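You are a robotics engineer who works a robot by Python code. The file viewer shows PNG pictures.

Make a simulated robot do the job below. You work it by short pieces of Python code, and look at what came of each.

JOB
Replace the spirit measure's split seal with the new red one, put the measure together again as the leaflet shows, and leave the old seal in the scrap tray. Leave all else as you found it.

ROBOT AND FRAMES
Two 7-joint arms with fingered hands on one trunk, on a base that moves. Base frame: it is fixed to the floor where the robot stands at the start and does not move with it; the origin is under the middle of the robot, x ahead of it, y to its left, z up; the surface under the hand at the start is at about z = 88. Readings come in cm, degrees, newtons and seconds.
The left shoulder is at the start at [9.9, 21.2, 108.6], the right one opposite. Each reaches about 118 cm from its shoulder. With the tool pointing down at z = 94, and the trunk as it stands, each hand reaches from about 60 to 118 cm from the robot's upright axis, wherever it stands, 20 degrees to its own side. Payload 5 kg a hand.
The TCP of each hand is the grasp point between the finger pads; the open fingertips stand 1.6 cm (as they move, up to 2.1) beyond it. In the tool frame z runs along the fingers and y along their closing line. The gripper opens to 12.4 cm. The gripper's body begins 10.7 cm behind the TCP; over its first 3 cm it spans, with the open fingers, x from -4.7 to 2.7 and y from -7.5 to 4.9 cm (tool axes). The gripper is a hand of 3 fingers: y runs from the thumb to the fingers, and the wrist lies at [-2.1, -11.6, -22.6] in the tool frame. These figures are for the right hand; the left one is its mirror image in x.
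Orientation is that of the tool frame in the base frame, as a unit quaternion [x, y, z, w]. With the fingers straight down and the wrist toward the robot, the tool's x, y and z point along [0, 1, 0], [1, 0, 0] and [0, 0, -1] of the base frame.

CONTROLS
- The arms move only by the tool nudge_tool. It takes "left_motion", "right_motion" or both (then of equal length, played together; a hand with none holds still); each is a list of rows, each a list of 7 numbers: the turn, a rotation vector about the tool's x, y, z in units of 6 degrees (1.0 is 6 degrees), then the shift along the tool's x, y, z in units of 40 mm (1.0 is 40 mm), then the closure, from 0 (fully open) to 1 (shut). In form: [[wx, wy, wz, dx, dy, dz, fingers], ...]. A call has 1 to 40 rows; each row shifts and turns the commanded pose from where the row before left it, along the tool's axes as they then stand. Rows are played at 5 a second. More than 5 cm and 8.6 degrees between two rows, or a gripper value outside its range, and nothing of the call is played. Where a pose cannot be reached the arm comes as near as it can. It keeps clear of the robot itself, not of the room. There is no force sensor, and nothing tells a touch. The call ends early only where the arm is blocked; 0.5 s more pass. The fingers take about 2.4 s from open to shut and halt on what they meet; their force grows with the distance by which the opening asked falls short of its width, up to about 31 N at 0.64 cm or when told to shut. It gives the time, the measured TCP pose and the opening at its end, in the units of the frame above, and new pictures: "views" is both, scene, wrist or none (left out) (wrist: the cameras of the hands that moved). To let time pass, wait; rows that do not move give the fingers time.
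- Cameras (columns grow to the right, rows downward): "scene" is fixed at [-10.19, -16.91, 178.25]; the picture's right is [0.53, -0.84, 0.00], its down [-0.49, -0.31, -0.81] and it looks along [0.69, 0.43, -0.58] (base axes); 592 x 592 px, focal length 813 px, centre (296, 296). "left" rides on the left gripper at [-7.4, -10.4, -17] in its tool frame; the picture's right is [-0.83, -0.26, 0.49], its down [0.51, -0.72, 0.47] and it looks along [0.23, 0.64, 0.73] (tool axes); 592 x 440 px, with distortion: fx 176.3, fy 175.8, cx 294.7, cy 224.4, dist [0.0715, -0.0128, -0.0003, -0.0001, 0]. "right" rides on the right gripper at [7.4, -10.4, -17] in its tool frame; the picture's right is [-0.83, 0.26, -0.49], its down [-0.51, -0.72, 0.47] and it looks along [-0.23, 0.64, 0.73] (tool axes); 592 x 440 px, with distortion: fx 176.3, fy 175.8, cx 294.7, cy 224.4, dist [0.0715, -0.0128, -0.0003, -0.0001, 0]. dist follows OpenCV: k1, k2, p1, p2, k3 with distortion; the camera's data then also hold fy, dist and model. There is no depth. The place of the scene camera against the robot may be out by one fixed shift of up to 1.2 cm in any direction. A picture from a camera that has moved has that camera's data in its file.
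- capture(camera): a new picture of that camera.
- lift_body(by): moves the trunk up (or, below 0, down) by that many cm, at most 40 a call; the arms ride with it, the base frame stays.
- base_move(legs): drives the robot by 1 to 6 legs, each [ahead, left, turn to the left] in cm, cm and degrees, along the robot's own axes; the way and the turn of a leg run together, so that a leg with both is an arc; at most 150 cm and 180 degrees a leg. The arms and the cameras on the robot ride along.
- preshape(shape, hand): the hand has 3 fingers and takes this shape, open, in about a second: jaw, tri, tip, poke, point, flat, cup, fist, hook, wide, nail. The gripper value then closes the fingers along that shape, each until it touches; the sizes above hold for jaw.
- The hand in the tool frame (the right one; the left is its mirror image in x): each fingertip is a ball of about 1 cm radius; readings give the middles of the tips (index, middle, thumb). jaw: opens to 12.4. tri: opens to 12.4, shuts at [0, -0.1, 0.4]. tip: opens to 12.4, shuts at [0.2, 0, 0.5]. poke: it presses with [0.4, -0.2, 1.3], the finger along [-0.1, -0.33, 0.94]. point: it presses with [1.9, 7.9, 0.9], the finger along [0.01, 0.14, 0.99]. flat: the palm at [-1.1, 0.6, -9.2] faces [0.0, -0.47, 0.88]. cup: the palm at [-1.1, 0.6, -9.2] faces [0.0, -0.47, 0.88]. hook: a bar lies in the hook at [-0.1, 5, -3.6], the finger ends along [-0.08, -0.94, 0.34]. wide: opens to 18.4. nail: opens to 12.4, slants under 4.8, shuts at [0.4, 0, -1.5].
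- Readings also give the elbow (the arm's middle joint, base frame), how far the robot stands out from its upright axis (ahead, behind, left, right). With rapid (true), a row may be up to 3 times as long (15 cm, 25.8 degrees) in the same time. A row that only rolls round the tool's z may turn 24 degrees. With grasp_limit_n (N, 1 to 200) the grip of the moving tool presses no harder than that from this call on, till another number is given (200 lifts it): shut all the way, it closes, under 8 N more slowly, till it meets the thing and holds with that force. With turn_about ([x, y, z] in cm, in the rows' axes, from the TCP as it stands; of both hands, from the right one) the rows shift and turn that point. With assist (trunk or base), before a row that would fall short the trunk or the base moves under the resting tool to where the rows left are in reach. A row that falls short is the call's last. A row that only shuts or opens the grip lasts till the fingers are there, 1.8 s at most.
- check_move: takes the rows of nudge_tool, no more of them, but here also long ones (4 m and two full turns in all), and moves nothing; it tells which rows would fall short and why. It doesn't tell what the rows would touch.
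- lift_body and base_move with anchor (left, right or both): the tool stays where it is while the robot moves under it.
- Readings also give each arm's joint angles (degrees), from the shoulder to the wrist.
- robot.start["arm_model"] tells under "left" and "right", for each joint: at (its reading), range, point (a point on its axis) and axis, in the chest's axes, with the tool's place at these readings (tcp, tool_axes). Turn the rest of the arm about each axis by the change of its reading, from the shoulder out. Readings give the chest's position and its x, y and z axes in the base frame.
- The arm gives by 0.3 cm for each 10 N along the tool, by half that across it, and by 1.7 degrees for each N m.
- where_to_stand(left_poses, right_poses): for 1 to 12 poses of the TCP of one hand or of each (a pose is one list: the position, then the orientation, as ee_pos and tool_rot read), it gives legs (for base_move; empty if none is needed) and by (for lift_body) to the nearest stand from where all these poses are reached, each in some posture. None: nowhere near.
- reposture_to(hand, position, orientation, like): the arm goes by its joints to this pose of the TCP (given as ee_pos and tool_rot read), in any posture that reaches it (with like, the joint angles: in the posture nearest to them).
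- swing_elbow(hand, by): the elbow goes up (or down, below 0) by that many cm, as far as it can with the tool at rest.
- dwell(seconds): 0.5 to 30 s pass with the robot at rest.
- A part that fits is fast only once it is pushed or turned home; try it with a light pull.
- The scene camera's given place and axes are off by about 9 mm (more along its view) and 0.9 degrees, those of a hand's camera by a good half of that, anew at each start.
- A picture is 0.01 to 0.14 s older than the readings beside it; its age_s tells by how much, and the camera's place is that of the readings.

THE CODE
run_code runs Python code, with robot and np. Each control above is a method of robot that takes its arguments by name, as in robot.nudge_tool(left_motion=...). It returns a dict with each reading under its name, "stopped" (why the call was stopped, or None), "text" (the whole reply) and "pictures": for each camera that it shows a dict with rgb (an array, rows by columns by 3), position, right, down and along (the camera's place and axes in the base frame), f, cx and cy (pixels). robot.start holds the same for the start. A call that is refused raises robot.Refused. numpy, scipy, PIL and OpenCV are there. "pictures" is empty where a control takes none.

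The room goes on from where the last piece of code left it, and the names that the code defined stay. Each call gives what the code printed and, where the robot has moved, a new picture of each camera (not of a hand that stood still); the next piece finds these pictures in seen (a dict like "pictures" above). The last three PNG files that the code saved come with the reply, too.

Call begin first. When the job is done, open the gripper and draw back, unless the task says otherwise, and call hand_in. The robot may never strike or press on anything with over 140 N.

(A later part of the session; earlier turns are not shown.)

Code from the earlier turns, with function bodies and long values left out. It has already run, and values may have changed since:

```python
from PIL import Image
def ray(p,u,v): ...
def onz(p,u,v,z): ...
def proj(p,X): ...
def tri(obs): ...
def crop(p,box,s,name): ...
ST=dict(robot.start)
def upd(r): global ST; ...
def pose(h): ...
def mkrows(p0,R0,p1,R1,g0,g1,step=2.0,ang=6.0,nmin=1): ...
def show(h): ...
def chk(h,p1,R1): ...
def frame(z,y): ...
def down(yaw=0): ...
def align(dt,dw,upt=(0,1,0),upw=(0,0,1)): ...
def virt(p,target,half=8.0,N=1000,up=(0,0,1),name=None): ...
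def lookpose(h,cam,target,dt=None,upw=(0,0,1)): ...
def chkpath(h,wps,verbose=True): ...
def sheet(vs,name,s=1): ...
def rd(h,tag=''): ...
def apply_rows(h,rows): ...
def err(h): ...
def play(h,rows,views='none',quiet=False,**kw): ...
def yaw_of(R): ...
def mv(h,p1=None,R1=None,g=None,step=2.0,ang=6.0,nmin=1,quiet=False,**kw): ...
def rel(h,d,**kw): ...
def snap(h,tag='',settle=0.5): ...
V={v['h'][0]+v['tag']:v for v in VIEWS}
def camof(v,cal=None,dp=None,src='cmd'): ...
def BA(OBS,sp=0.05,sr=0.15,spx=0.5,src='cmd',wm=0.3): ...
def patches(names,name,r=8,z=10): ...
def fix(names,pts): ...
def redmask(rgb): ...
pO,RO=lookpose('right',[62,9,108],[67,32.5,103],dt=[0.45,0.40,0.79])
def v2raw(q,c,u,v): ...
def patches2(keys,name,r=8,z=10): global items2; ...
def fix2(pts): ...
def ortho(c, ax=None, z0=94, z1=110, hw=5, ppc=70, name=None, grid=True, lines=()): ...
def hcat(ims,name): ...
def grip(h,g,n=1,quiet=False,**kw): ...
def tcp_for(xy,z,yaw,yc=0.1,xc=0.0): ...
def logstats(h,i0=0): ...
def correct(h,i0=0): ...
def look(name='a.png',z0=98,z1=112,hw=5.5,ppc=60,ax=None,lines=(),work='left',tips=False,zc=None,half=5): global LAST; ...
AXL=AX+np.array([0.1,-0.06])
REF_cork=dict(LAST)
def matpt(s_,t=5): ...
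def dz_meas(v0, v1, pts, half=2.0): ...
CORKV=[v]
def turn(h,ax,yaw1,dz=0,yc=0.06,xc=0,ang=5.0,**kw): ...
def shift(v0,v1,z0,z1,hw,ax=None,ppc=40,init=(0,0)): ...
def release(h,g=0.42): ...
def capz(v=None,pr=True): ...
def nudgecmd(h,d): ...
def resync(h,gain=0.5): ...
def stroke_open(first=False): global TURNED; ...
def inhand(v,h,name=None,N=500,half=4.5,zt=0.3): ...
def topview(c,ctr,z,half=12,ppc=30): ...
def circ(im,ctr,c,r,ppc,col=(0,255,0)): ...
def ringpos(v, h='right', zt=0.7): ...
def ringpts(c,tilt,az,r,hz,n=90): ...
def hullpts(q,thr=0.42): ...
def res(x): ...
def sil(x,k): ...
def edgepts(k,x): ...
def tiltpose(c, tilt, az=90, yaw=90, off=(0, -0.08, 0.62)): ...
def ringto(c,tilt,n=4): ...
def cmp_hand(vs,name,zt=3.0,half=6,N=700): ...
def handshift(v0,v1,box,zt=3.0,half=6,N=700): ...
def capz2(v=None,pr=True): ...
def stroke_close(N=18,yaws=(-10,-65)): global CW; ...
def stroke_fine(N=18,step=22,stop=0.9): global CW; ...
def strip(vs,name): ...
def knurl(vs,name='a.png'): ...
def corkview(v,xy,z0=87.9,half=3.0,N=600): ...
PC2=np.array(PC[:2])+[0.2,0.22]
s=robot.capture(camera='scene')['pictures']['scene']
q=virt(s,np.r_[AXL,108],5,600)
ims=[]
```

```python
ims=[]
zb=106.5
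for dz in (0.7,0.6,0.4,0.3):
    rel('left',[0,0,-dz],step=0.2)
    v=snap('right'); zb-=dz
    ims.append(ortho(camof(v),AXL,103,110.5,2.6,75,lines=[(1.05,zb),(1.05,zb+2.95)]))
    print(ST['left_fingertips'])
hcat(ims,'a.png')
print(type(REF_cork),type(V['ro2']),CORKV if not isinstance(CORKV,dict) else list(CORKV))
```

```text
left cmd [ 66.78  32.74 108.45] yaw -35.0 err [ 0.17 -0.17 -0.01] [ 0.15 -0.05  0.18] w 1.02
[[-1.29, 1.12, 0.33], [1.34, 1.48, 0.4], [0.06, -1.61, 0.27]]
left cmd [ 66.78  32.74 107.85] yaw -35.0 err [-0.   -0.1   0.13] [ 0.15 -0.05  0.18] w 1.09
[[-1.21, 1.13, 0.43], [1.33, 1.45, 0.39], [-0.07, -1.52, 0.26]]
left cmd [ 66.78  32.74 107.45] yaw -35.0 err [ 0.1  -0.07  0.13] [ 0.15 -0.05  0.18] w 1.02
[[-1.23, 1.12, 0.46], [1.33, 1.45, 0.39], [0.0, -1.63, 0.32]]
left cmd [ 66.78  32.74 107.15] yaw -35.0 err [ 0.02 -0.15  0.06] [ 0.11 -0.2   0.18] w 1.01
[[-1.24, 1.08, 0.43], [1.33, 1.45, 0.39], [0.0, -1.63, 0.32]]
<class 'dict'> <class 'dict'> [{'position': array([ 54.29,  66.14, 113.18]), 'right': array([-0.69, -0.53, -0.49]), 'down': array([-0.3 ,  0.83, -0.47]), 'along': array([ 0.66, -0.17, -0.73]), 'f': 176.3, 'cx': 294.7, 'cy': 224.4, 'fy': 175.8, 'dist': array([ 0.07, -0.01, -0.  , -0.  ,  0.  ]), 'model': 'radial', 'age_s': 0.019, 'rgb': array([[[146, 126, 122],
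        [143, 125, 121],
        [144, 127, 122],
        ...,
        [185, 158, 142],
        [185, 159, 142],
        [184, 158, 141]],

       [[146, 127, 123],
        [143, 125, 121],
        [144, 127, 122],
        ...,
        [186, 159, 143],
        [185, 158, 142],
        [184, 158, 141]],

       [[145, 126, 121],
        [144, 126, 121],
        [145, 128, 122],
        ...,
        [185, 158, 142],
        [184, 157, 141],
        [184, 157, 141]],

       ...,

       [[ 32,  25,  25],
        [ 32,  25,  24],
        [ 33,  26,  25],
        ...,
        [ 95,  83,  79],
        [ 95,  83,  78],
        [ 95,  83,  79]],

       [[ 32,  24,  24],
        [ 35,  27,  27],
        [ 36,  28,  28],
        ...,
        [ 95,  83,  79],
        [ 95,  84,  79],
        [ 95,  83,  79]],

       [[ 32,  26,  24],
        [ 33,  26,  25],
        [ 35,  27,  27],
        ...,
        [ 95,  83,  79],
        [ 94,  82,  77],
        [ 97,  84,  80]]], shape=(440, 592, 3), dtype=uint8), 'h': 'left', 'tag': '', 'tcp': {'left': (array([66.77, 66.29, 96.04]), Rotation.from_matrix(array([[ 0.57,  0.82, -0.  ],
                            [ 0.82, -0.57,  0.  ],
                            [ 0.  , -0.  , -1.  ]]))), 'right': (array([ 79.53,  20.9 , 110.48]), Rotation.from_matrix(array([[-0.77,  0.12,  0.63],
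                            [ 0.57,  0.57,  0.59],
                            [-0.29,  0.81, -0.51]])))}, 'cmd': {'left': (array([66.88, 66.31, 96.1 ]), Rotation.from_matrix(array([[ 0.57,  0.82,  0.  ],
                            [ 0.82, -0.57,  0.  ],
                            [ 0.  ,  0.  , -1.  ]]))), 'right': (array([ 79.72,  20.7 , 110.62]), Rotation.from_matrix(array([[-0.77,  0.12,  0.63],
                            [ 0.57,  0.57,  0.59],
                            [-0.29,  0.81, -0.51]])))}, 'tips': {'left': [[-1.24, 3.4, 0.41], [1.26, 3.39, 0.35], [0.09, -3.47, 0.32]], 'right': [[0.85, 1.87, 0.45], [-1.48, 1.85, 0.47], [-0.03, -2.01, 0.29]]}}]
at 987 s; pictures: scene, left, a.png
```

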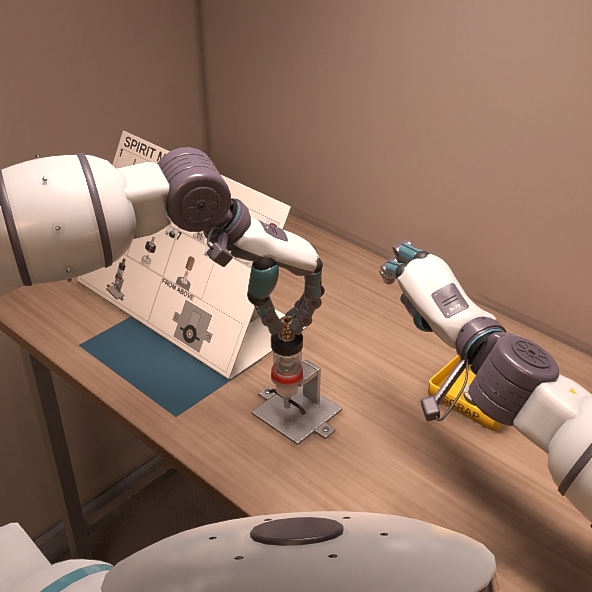

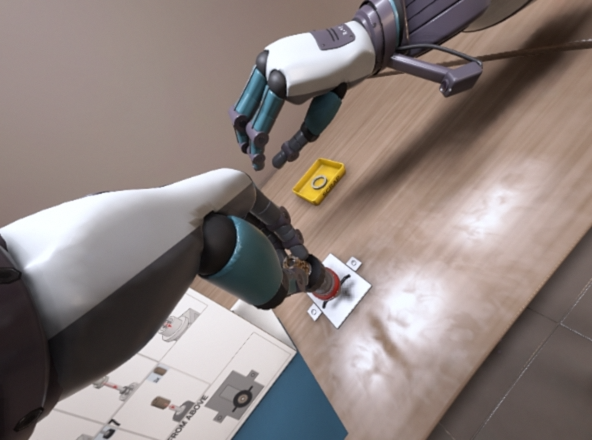

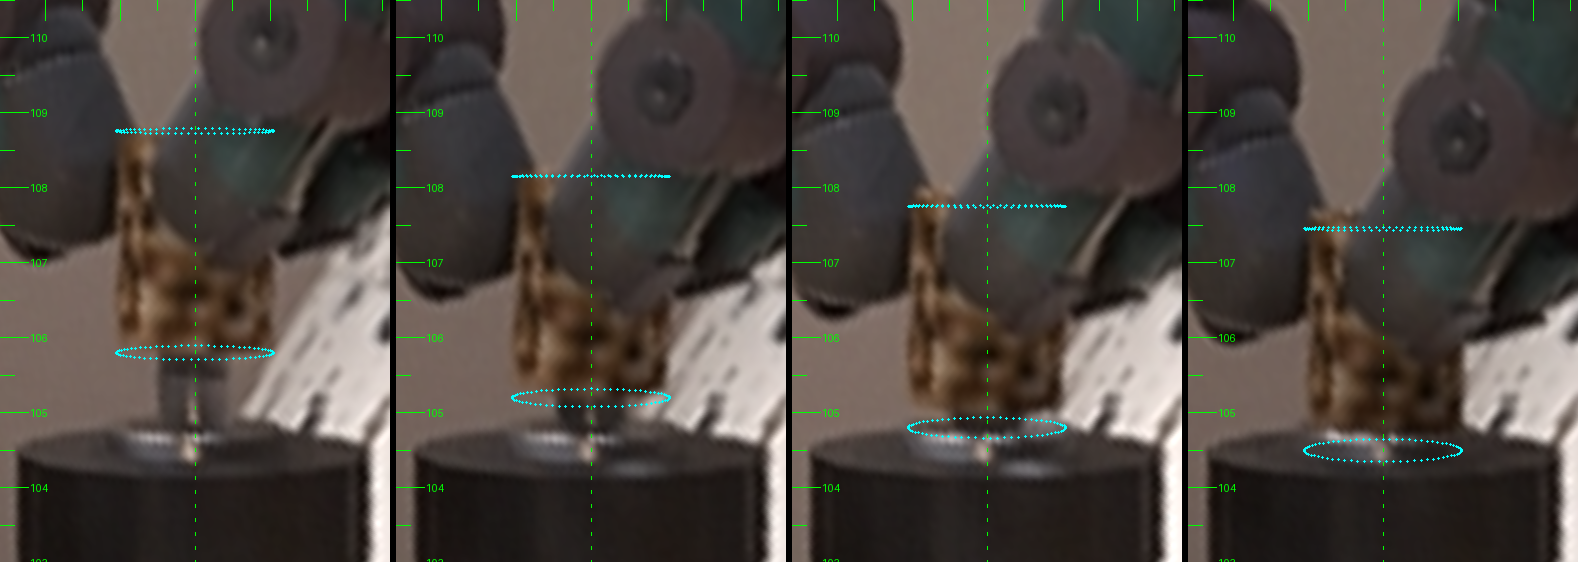

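```python
ims=[ortho(camof(REF_cork),AXL,103,110.5,2.6,75,lines=[(1.05,104.6),(1.05,107.55)])] if REF_cork.get('h')=='right' else []
print(REF_cork.get('h'),list(REF_cork)[:5])
for dz in (0.2,0.2,0.2,0.2):
    rel('left',[0,0,-dz],step=0.1)
    v=snap('right')
    ims.append(ortho(camof(v),AXL,103,110.5,2.2,75,lines=[(1.05,104.6),(1.05,107.55)]))
    print(ST['left_fingertips'])
hcat(ims,'a.png')
```

```text
None ['right', 'left', 'q']
left cmd [ 66.78  32.74 106.95] yaw -35.0 err [ 0.02 -0.11  0.22] [ 0.21 -0.41  0.18] w 1.13
[[-1.24, 1.08, 0.43], [1.33, 1.45, 0.39], [0.0, -1.63, 0.32]]
left cmd [ 66.78  32.74 106.75] yaw -35.0 err [-0.   -0.02  0.37] [ 0.11 -0.46  0.18] w 1.14
[[-1.24, 1.08, 0.43], [1.33, 1.45, 0.39], [0.0, -1.63, 0.32]]
left cmd [ 66.78  32.74 106.55] yaw -35.0 err [-0.02  0.    0.54] [ 0.01 -0.51  0.18] w 1.1
[[-1.24, 1.08, 0.43], [1.33, 1.45, 0.39], [0.0, -1.63, 0.32]]
left cmd [ 66.78  32.74 106.35] yaw -35.0 err [ 0.01 -0.09  0.85] [-0.04 -0.67  0.44] w 1.13
[[-1.24, 1.08, 0.43], [1.33, 1.45, 0.39], [0.0, -1.63, 0.32]]
at 993 s; pictures: scene, a.png
```

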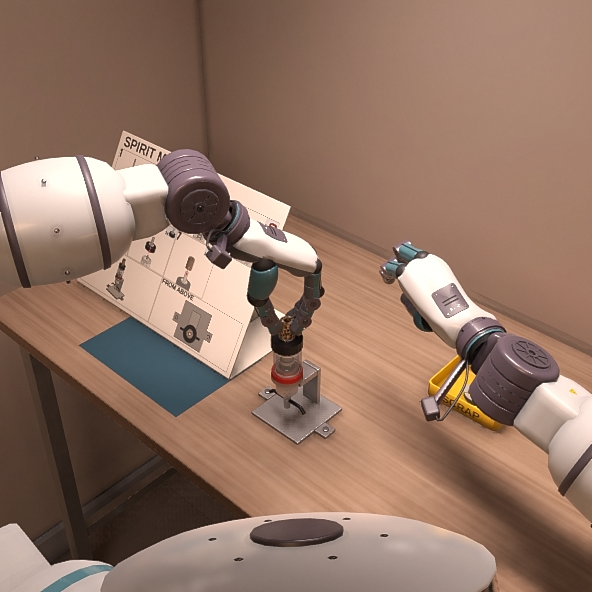

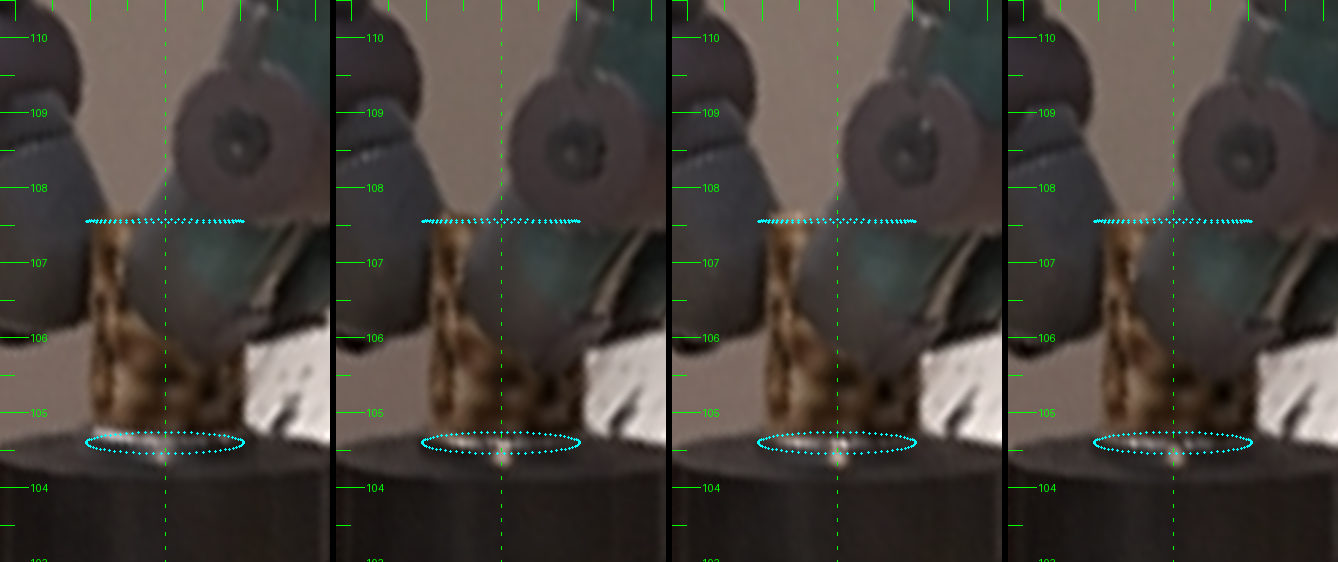

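```python
ims=[ortho(camof(REF_cork['right']),AXL,103,110.5,2.2,75,lines=[(1.05,107.55)])]
vP=snap('right')
ims.append(ortho(camof(vP),AXL,103,110.5,2.2,75,lines=[(1.05,107.55)]))
for dz in (0.75,0.15,0.12):
    rel('left',[0,0,dz],step=0.15)
    v=snap('right')
    ims.append(ortho(camof(v),AXL,103,110.5,2.2,75,lines=[(1.05,107.55)]))
    print('cork shift',shift(vP,v,104.8,105.6,0.8,ppc=60))
hcat(ims,'a.png')
```

```text
left cmd [ 66.78  32.74 107.1 ] yaw -35.0 err [ 0.01 -0.05  0.05] [ 0.   -0.26  0.18] w 1.08
cork shift [-0.07  0.03  0.99]
left cmd [ 66.78  32.74 107.25] yaw -35.0 err [ 0.01 -0.06 -0.07] [ 0.11 -0.2   0.18] w 1.08
cork shift [-0.08  0.05  0.98]
left cmd [ 66.78  32.74 107.37] yaw -35.0 err [ 0.08 -0.15 -0.06] [0.   0.   0.28] w 1.07
cork shift [-0.1   0.07  0.99]
at 997 s; pictures: scene, a.png
```

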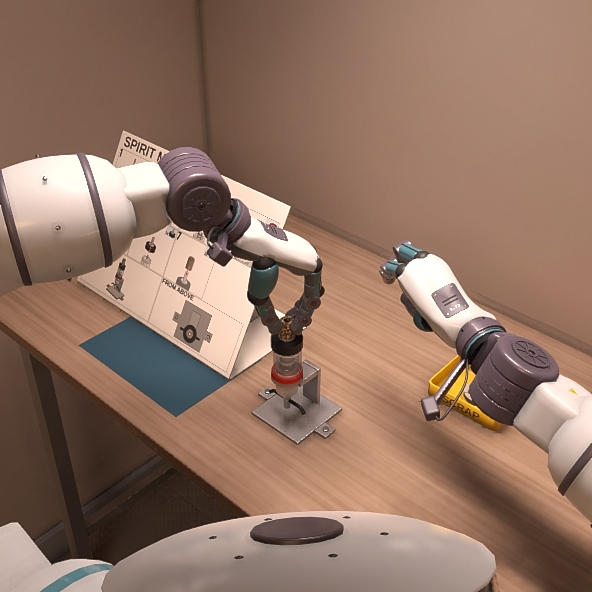

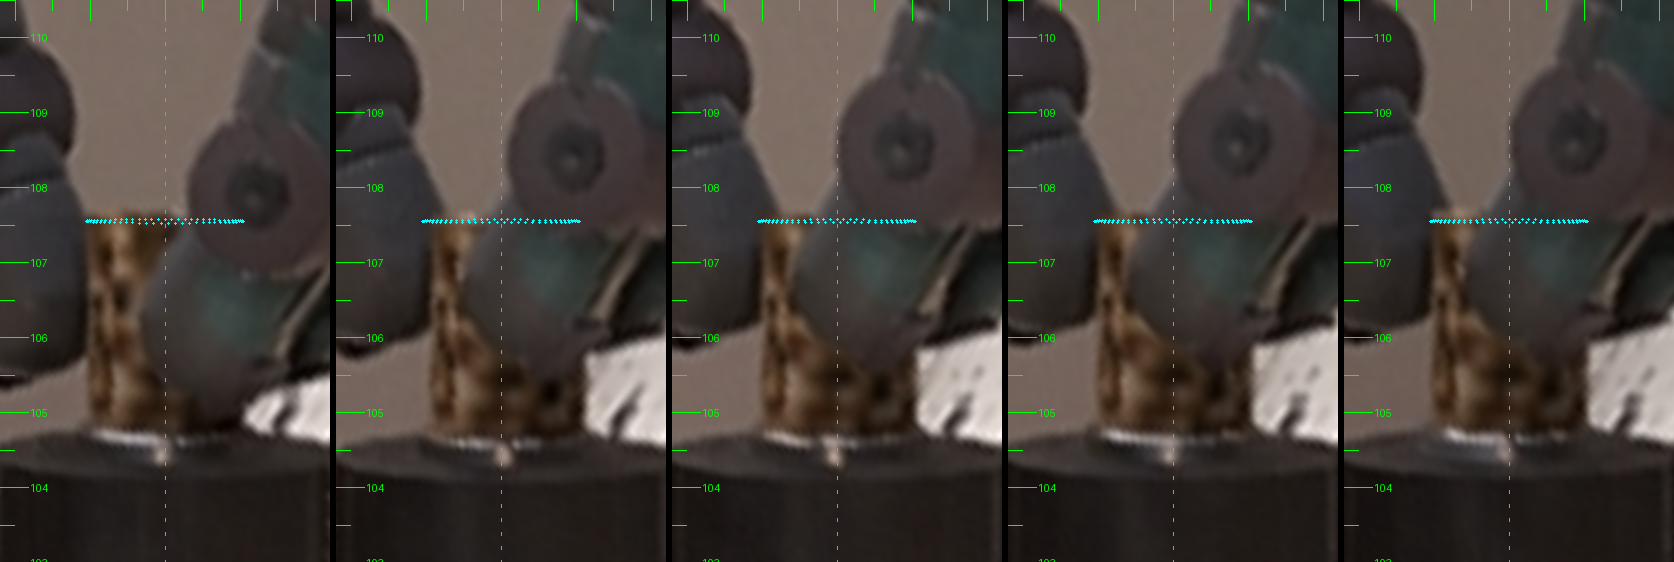

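```python
rel('left',[0,0,0.13],step=0.15)
v=snap('right'); print('cork shift',shift(vP,v,104.8,105.6,0.8,ppc=60),'cap',shift(vP,v,102.4,104.2,2.7,ppc=60))
ims=[ortho(camof(v),AXL,103,110.5,2.2,75,lines=[(1.05,107.55)])]
rel('left',[0,0,-1.05],step=0.15)
v=snap('right'); print('cork shift',shift(vP,v,104.8,105.6,0.8,ppc=60))
ims.append(ortho(camof(v),AXL,103,110.5,2.2,75,lines=[(1.05,107.55)]))
rel('left',[0,0,0.55],step=0.2)
play('left',[[0,0,0,0,0,0,x] for x in(0.86,0.8,0.72,0.6,0.5,0.5)],quiet=True)
upd(robot.dwell(seconds=0.5)); print(ST['left_gripper_width'],err('left'))
v=snap('right'); print('cork shift',shift(vP,v,104.8,105.6,0.8,ppc=60))
ims.append(ortho(camof(v),AXL,103,110.5,2.2,75,lines=[(1.05,107.55)]))
hcat(ims,'a.png')
```

```text
left cmd [ 66.78  32.74 107.5 ] yaw -35.0 err [ 0.1  -0.16 -0.16] [0.   0.   0.28] w 1.02
cork shift [-0.1   0.08  0.98] cap [-0.08  0.07  1.  ]
left cmd [ 66.78  32.74 106.45] yaw -35.0 err [ 0.06 -0.03  0.61] [ 0.06 -0.61  0.28] w 1.01
cork shift [ 0.   -0.    0.99]
left cmd [ 66.78  32.74 107.  ] yaw -35.0 err [ 0.04 -0.08  0.17] [ 0.06 -0.36  0.18] w 0.97
6.09 (array([ 0.02, -0.15, -0.07]), array([ 0.21, -0.15,  0.28]))
cork shift [-0.12  0.07  0.93]
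at 1005 s; pictures: scene, left, a.png
```

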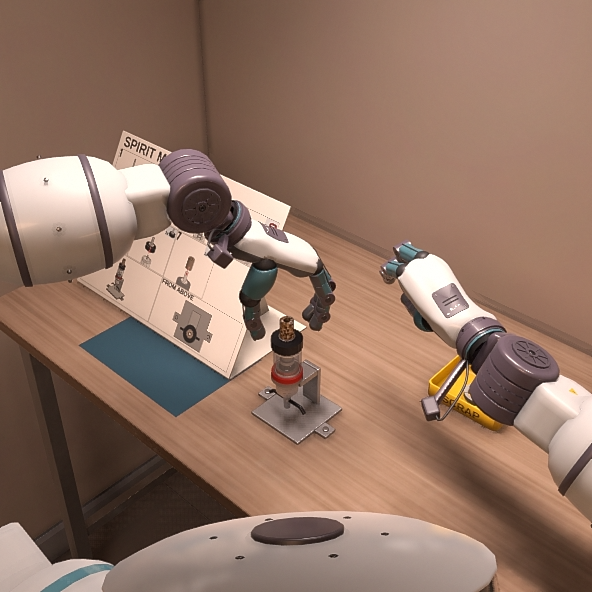

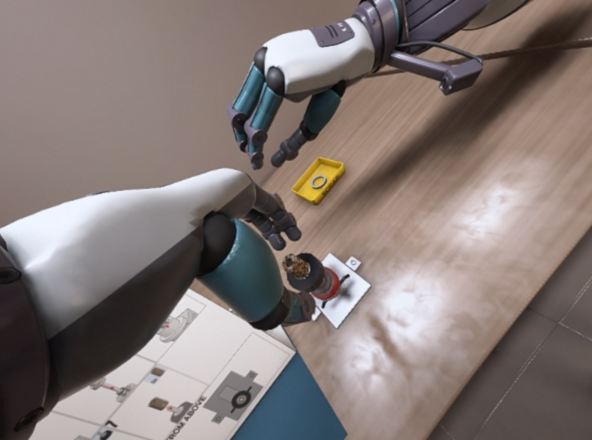

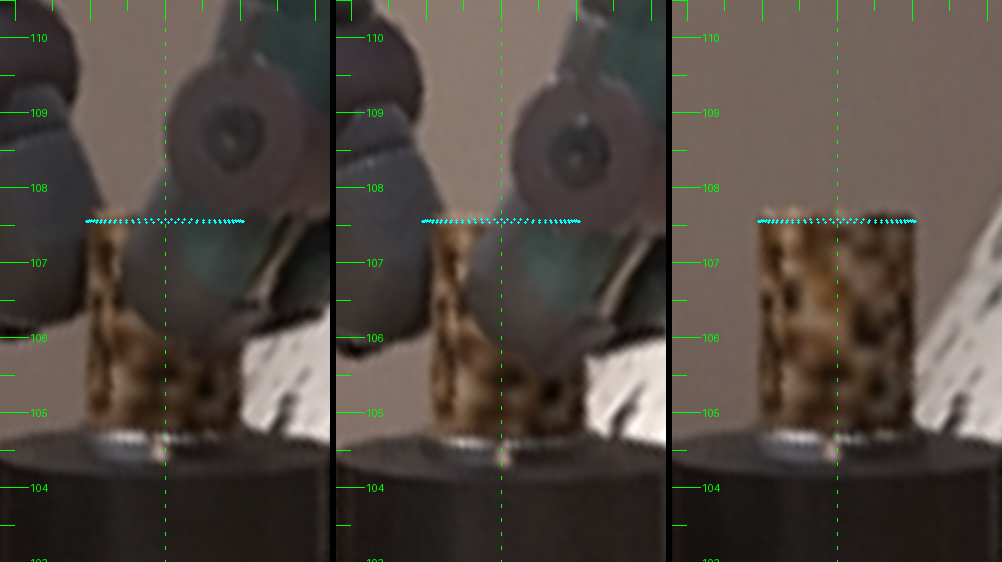

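```python
mv('left',*tcp_for(AXL,116,-35,0.15),step=1.5,quiet=True)
upd(robot.dwell(seconds=0.5))
v=snap('right')
i0=ortho(camof(V['ro2']),AXL,90,110,4.5,42)
i1=ortho(camof(v),AXL,90,110,4.5,42)
i2=ortho(camof(REF_cork['right']),AXL,90,110,4.5,42)
hcat([i0,i2,i1],'a.png')
print('cork',shift(V['ro2'],v,106.8,108.2,1.5,ppc=60),'cap',shift(V['ro2'],v,102.4,104.9,2.7,ppc=60),'body',shift(V['ro2'],v,99.3,101.4,1.4,ppc=60))
mv('left',*tcp_for([62,50],116,-20,0.15),step=3,quiet=True)
vl=snap('left')
q=virt(camof(vl),np.array([79,66,101.]),26,1000);Image.fromarray(q['rgb']).save('b.png')
```

```text
cork [-0.03  0.02  0.91] cap [-0.03  0.02  0.98] body [-0.05  0.05  0.96]
at 1011 s; pictures: scene, left, a.png, b.png
```

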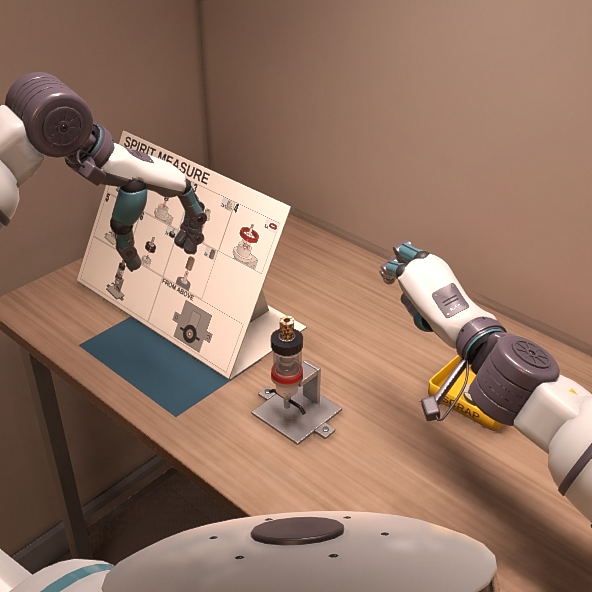

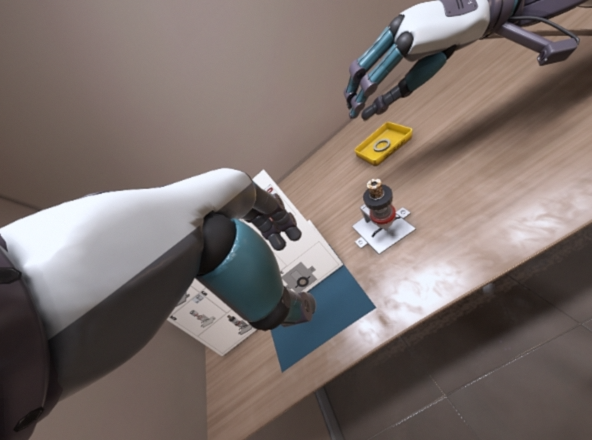

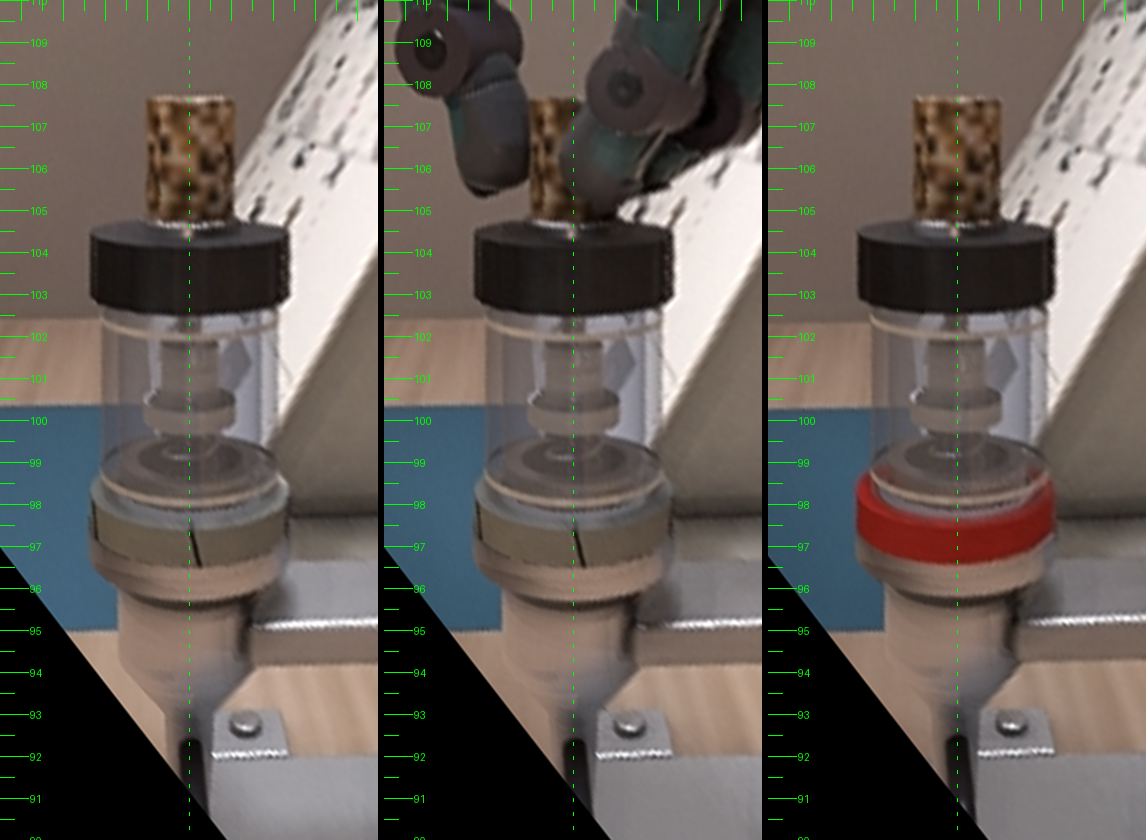

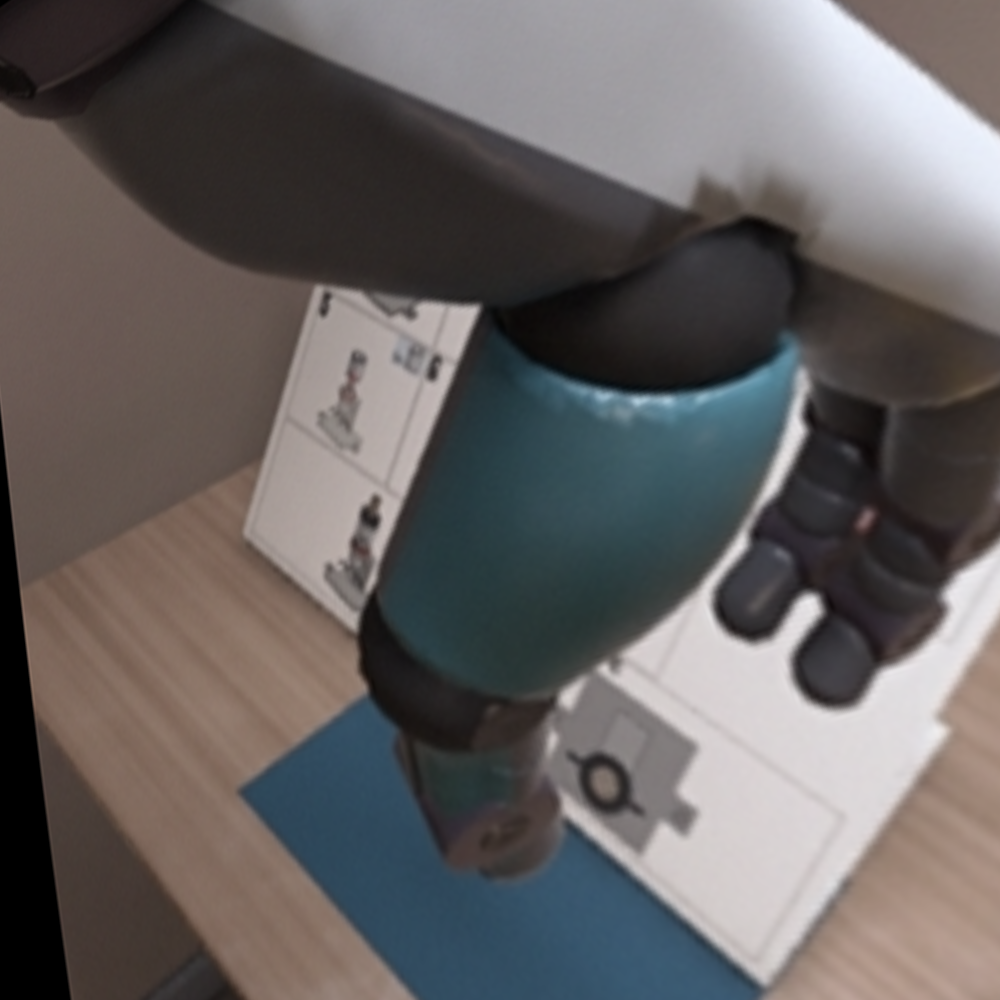

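```python
print({k:robot.start[k] for k in robot.start if 'ee_pos' in k or 'tool_rot' in k})
mv('right',pO+[0,-2,6],RO,quiet=True)
mv('right',[74,12,118],down(65),quiet=True)
show('right')
mv('right',[66,-18,116],down(20),step=3,quiet=True)
show('right')
mv('left',[54,58,120],down(-10),step=3,quiet=True)
show('left')
grip('left',0.0,2,quiet=True,grasp_limit_n=200); grip('right',0.0,2,quiet=True)
upd(robot.dwell(seconds=2))
s1=robot.capture(camera='scene')['pictures']['scene']
s0=robot.start['pictures']['scene']
Image.fromarray(np.hstack([s0['rgb'],s1['rgb']])).resize((1776,888),Image.LANCZOS).save('a.png')
vr=snap('right')
q=virt(camof(vr),np.array([87.8,9.35,88.5]),10,500);q2=virt(s1,np.array([87.8,9.35,88.5]),10,500);q3=virt(s1,np.r_[AXL,98],12,500)
Image.fromarray(np.hstack([q['rgb'],q2['rgb'],q3['rgb']])).save('b.png')
```

```text
{'left_ee_pos': [55.8, 62.27, 118.67], 'left_tool_rot': [0.707, 0.707, 0.0, 0.0], 'right_ee_pos': [80.21, 3.94, 109.14], 'right_tool_rot': [0.707, 0.707, 0.0, 0.0]}
right pos [ 73.93  11.97 117.79] z [-0.  0. -1.] y [0.42 0.91 0.  ] w 1.65 J [153.4, 23.6, -89.7, 86.2, 114.4, -65.4, 0.4] el [50.22, -37.26, 129.54] stop None
right pos [ 65.68 -18.09 116.  ] z [ 0.    0.01 -1.  ] y [0.94 0.34 0.01] w 1.65 J [150.4, 57.5, -78.7, 116.5, 91.7, -83.9, 41.9] el [36.05, -59.66, 120.55] stop None
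left pos [ 53.7   58.01 119.91] z [ 0.01  0.   -1.  ] y [ 0.98 -0.17  0.  ] w 6.09 J [40.0, 89.7, 42.6, 103.8, 97.9, -97.9, 6.6] el [12.49, 68.87, 110.75] stop None
at 1036 s; pictures: scene, right, left, a.png, b.png
```

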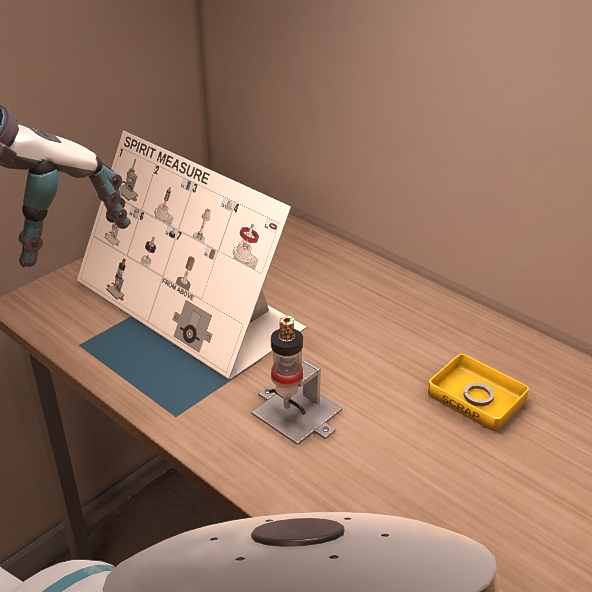

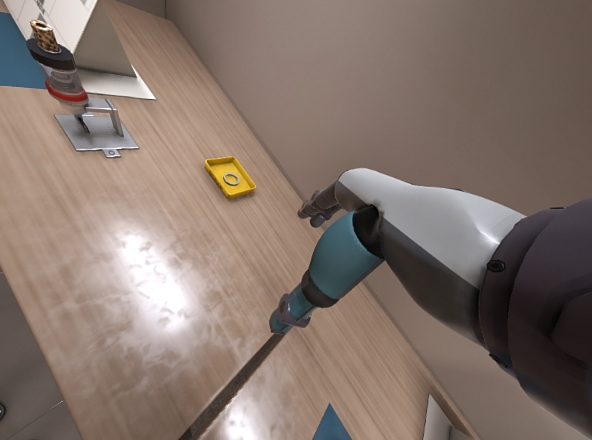

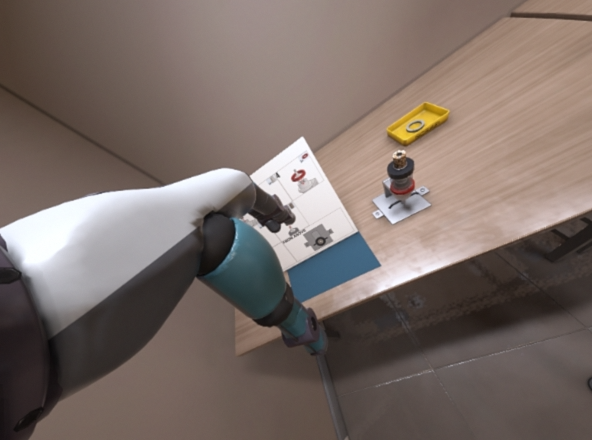

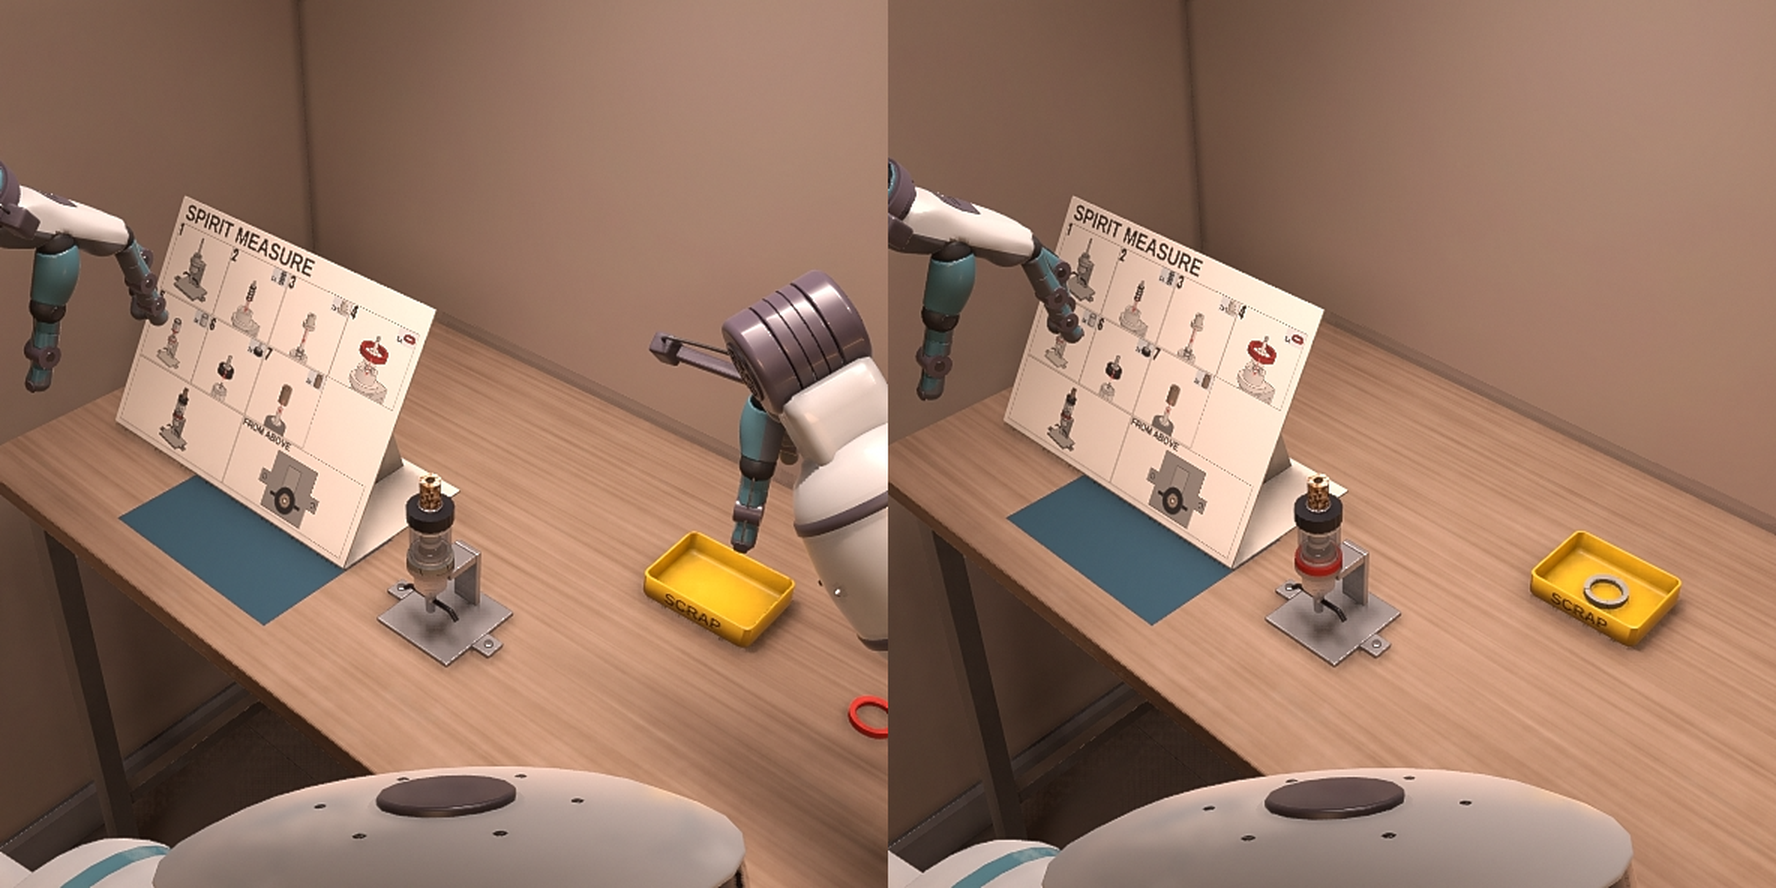

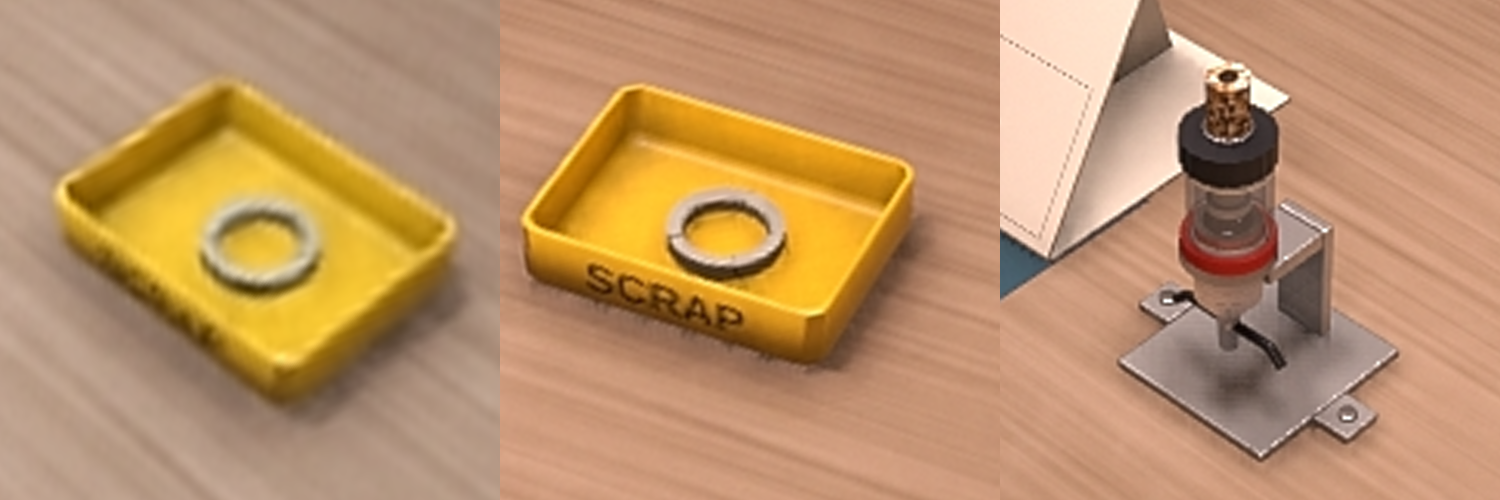

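Request:
hand_in()

```text
Handed in.
```

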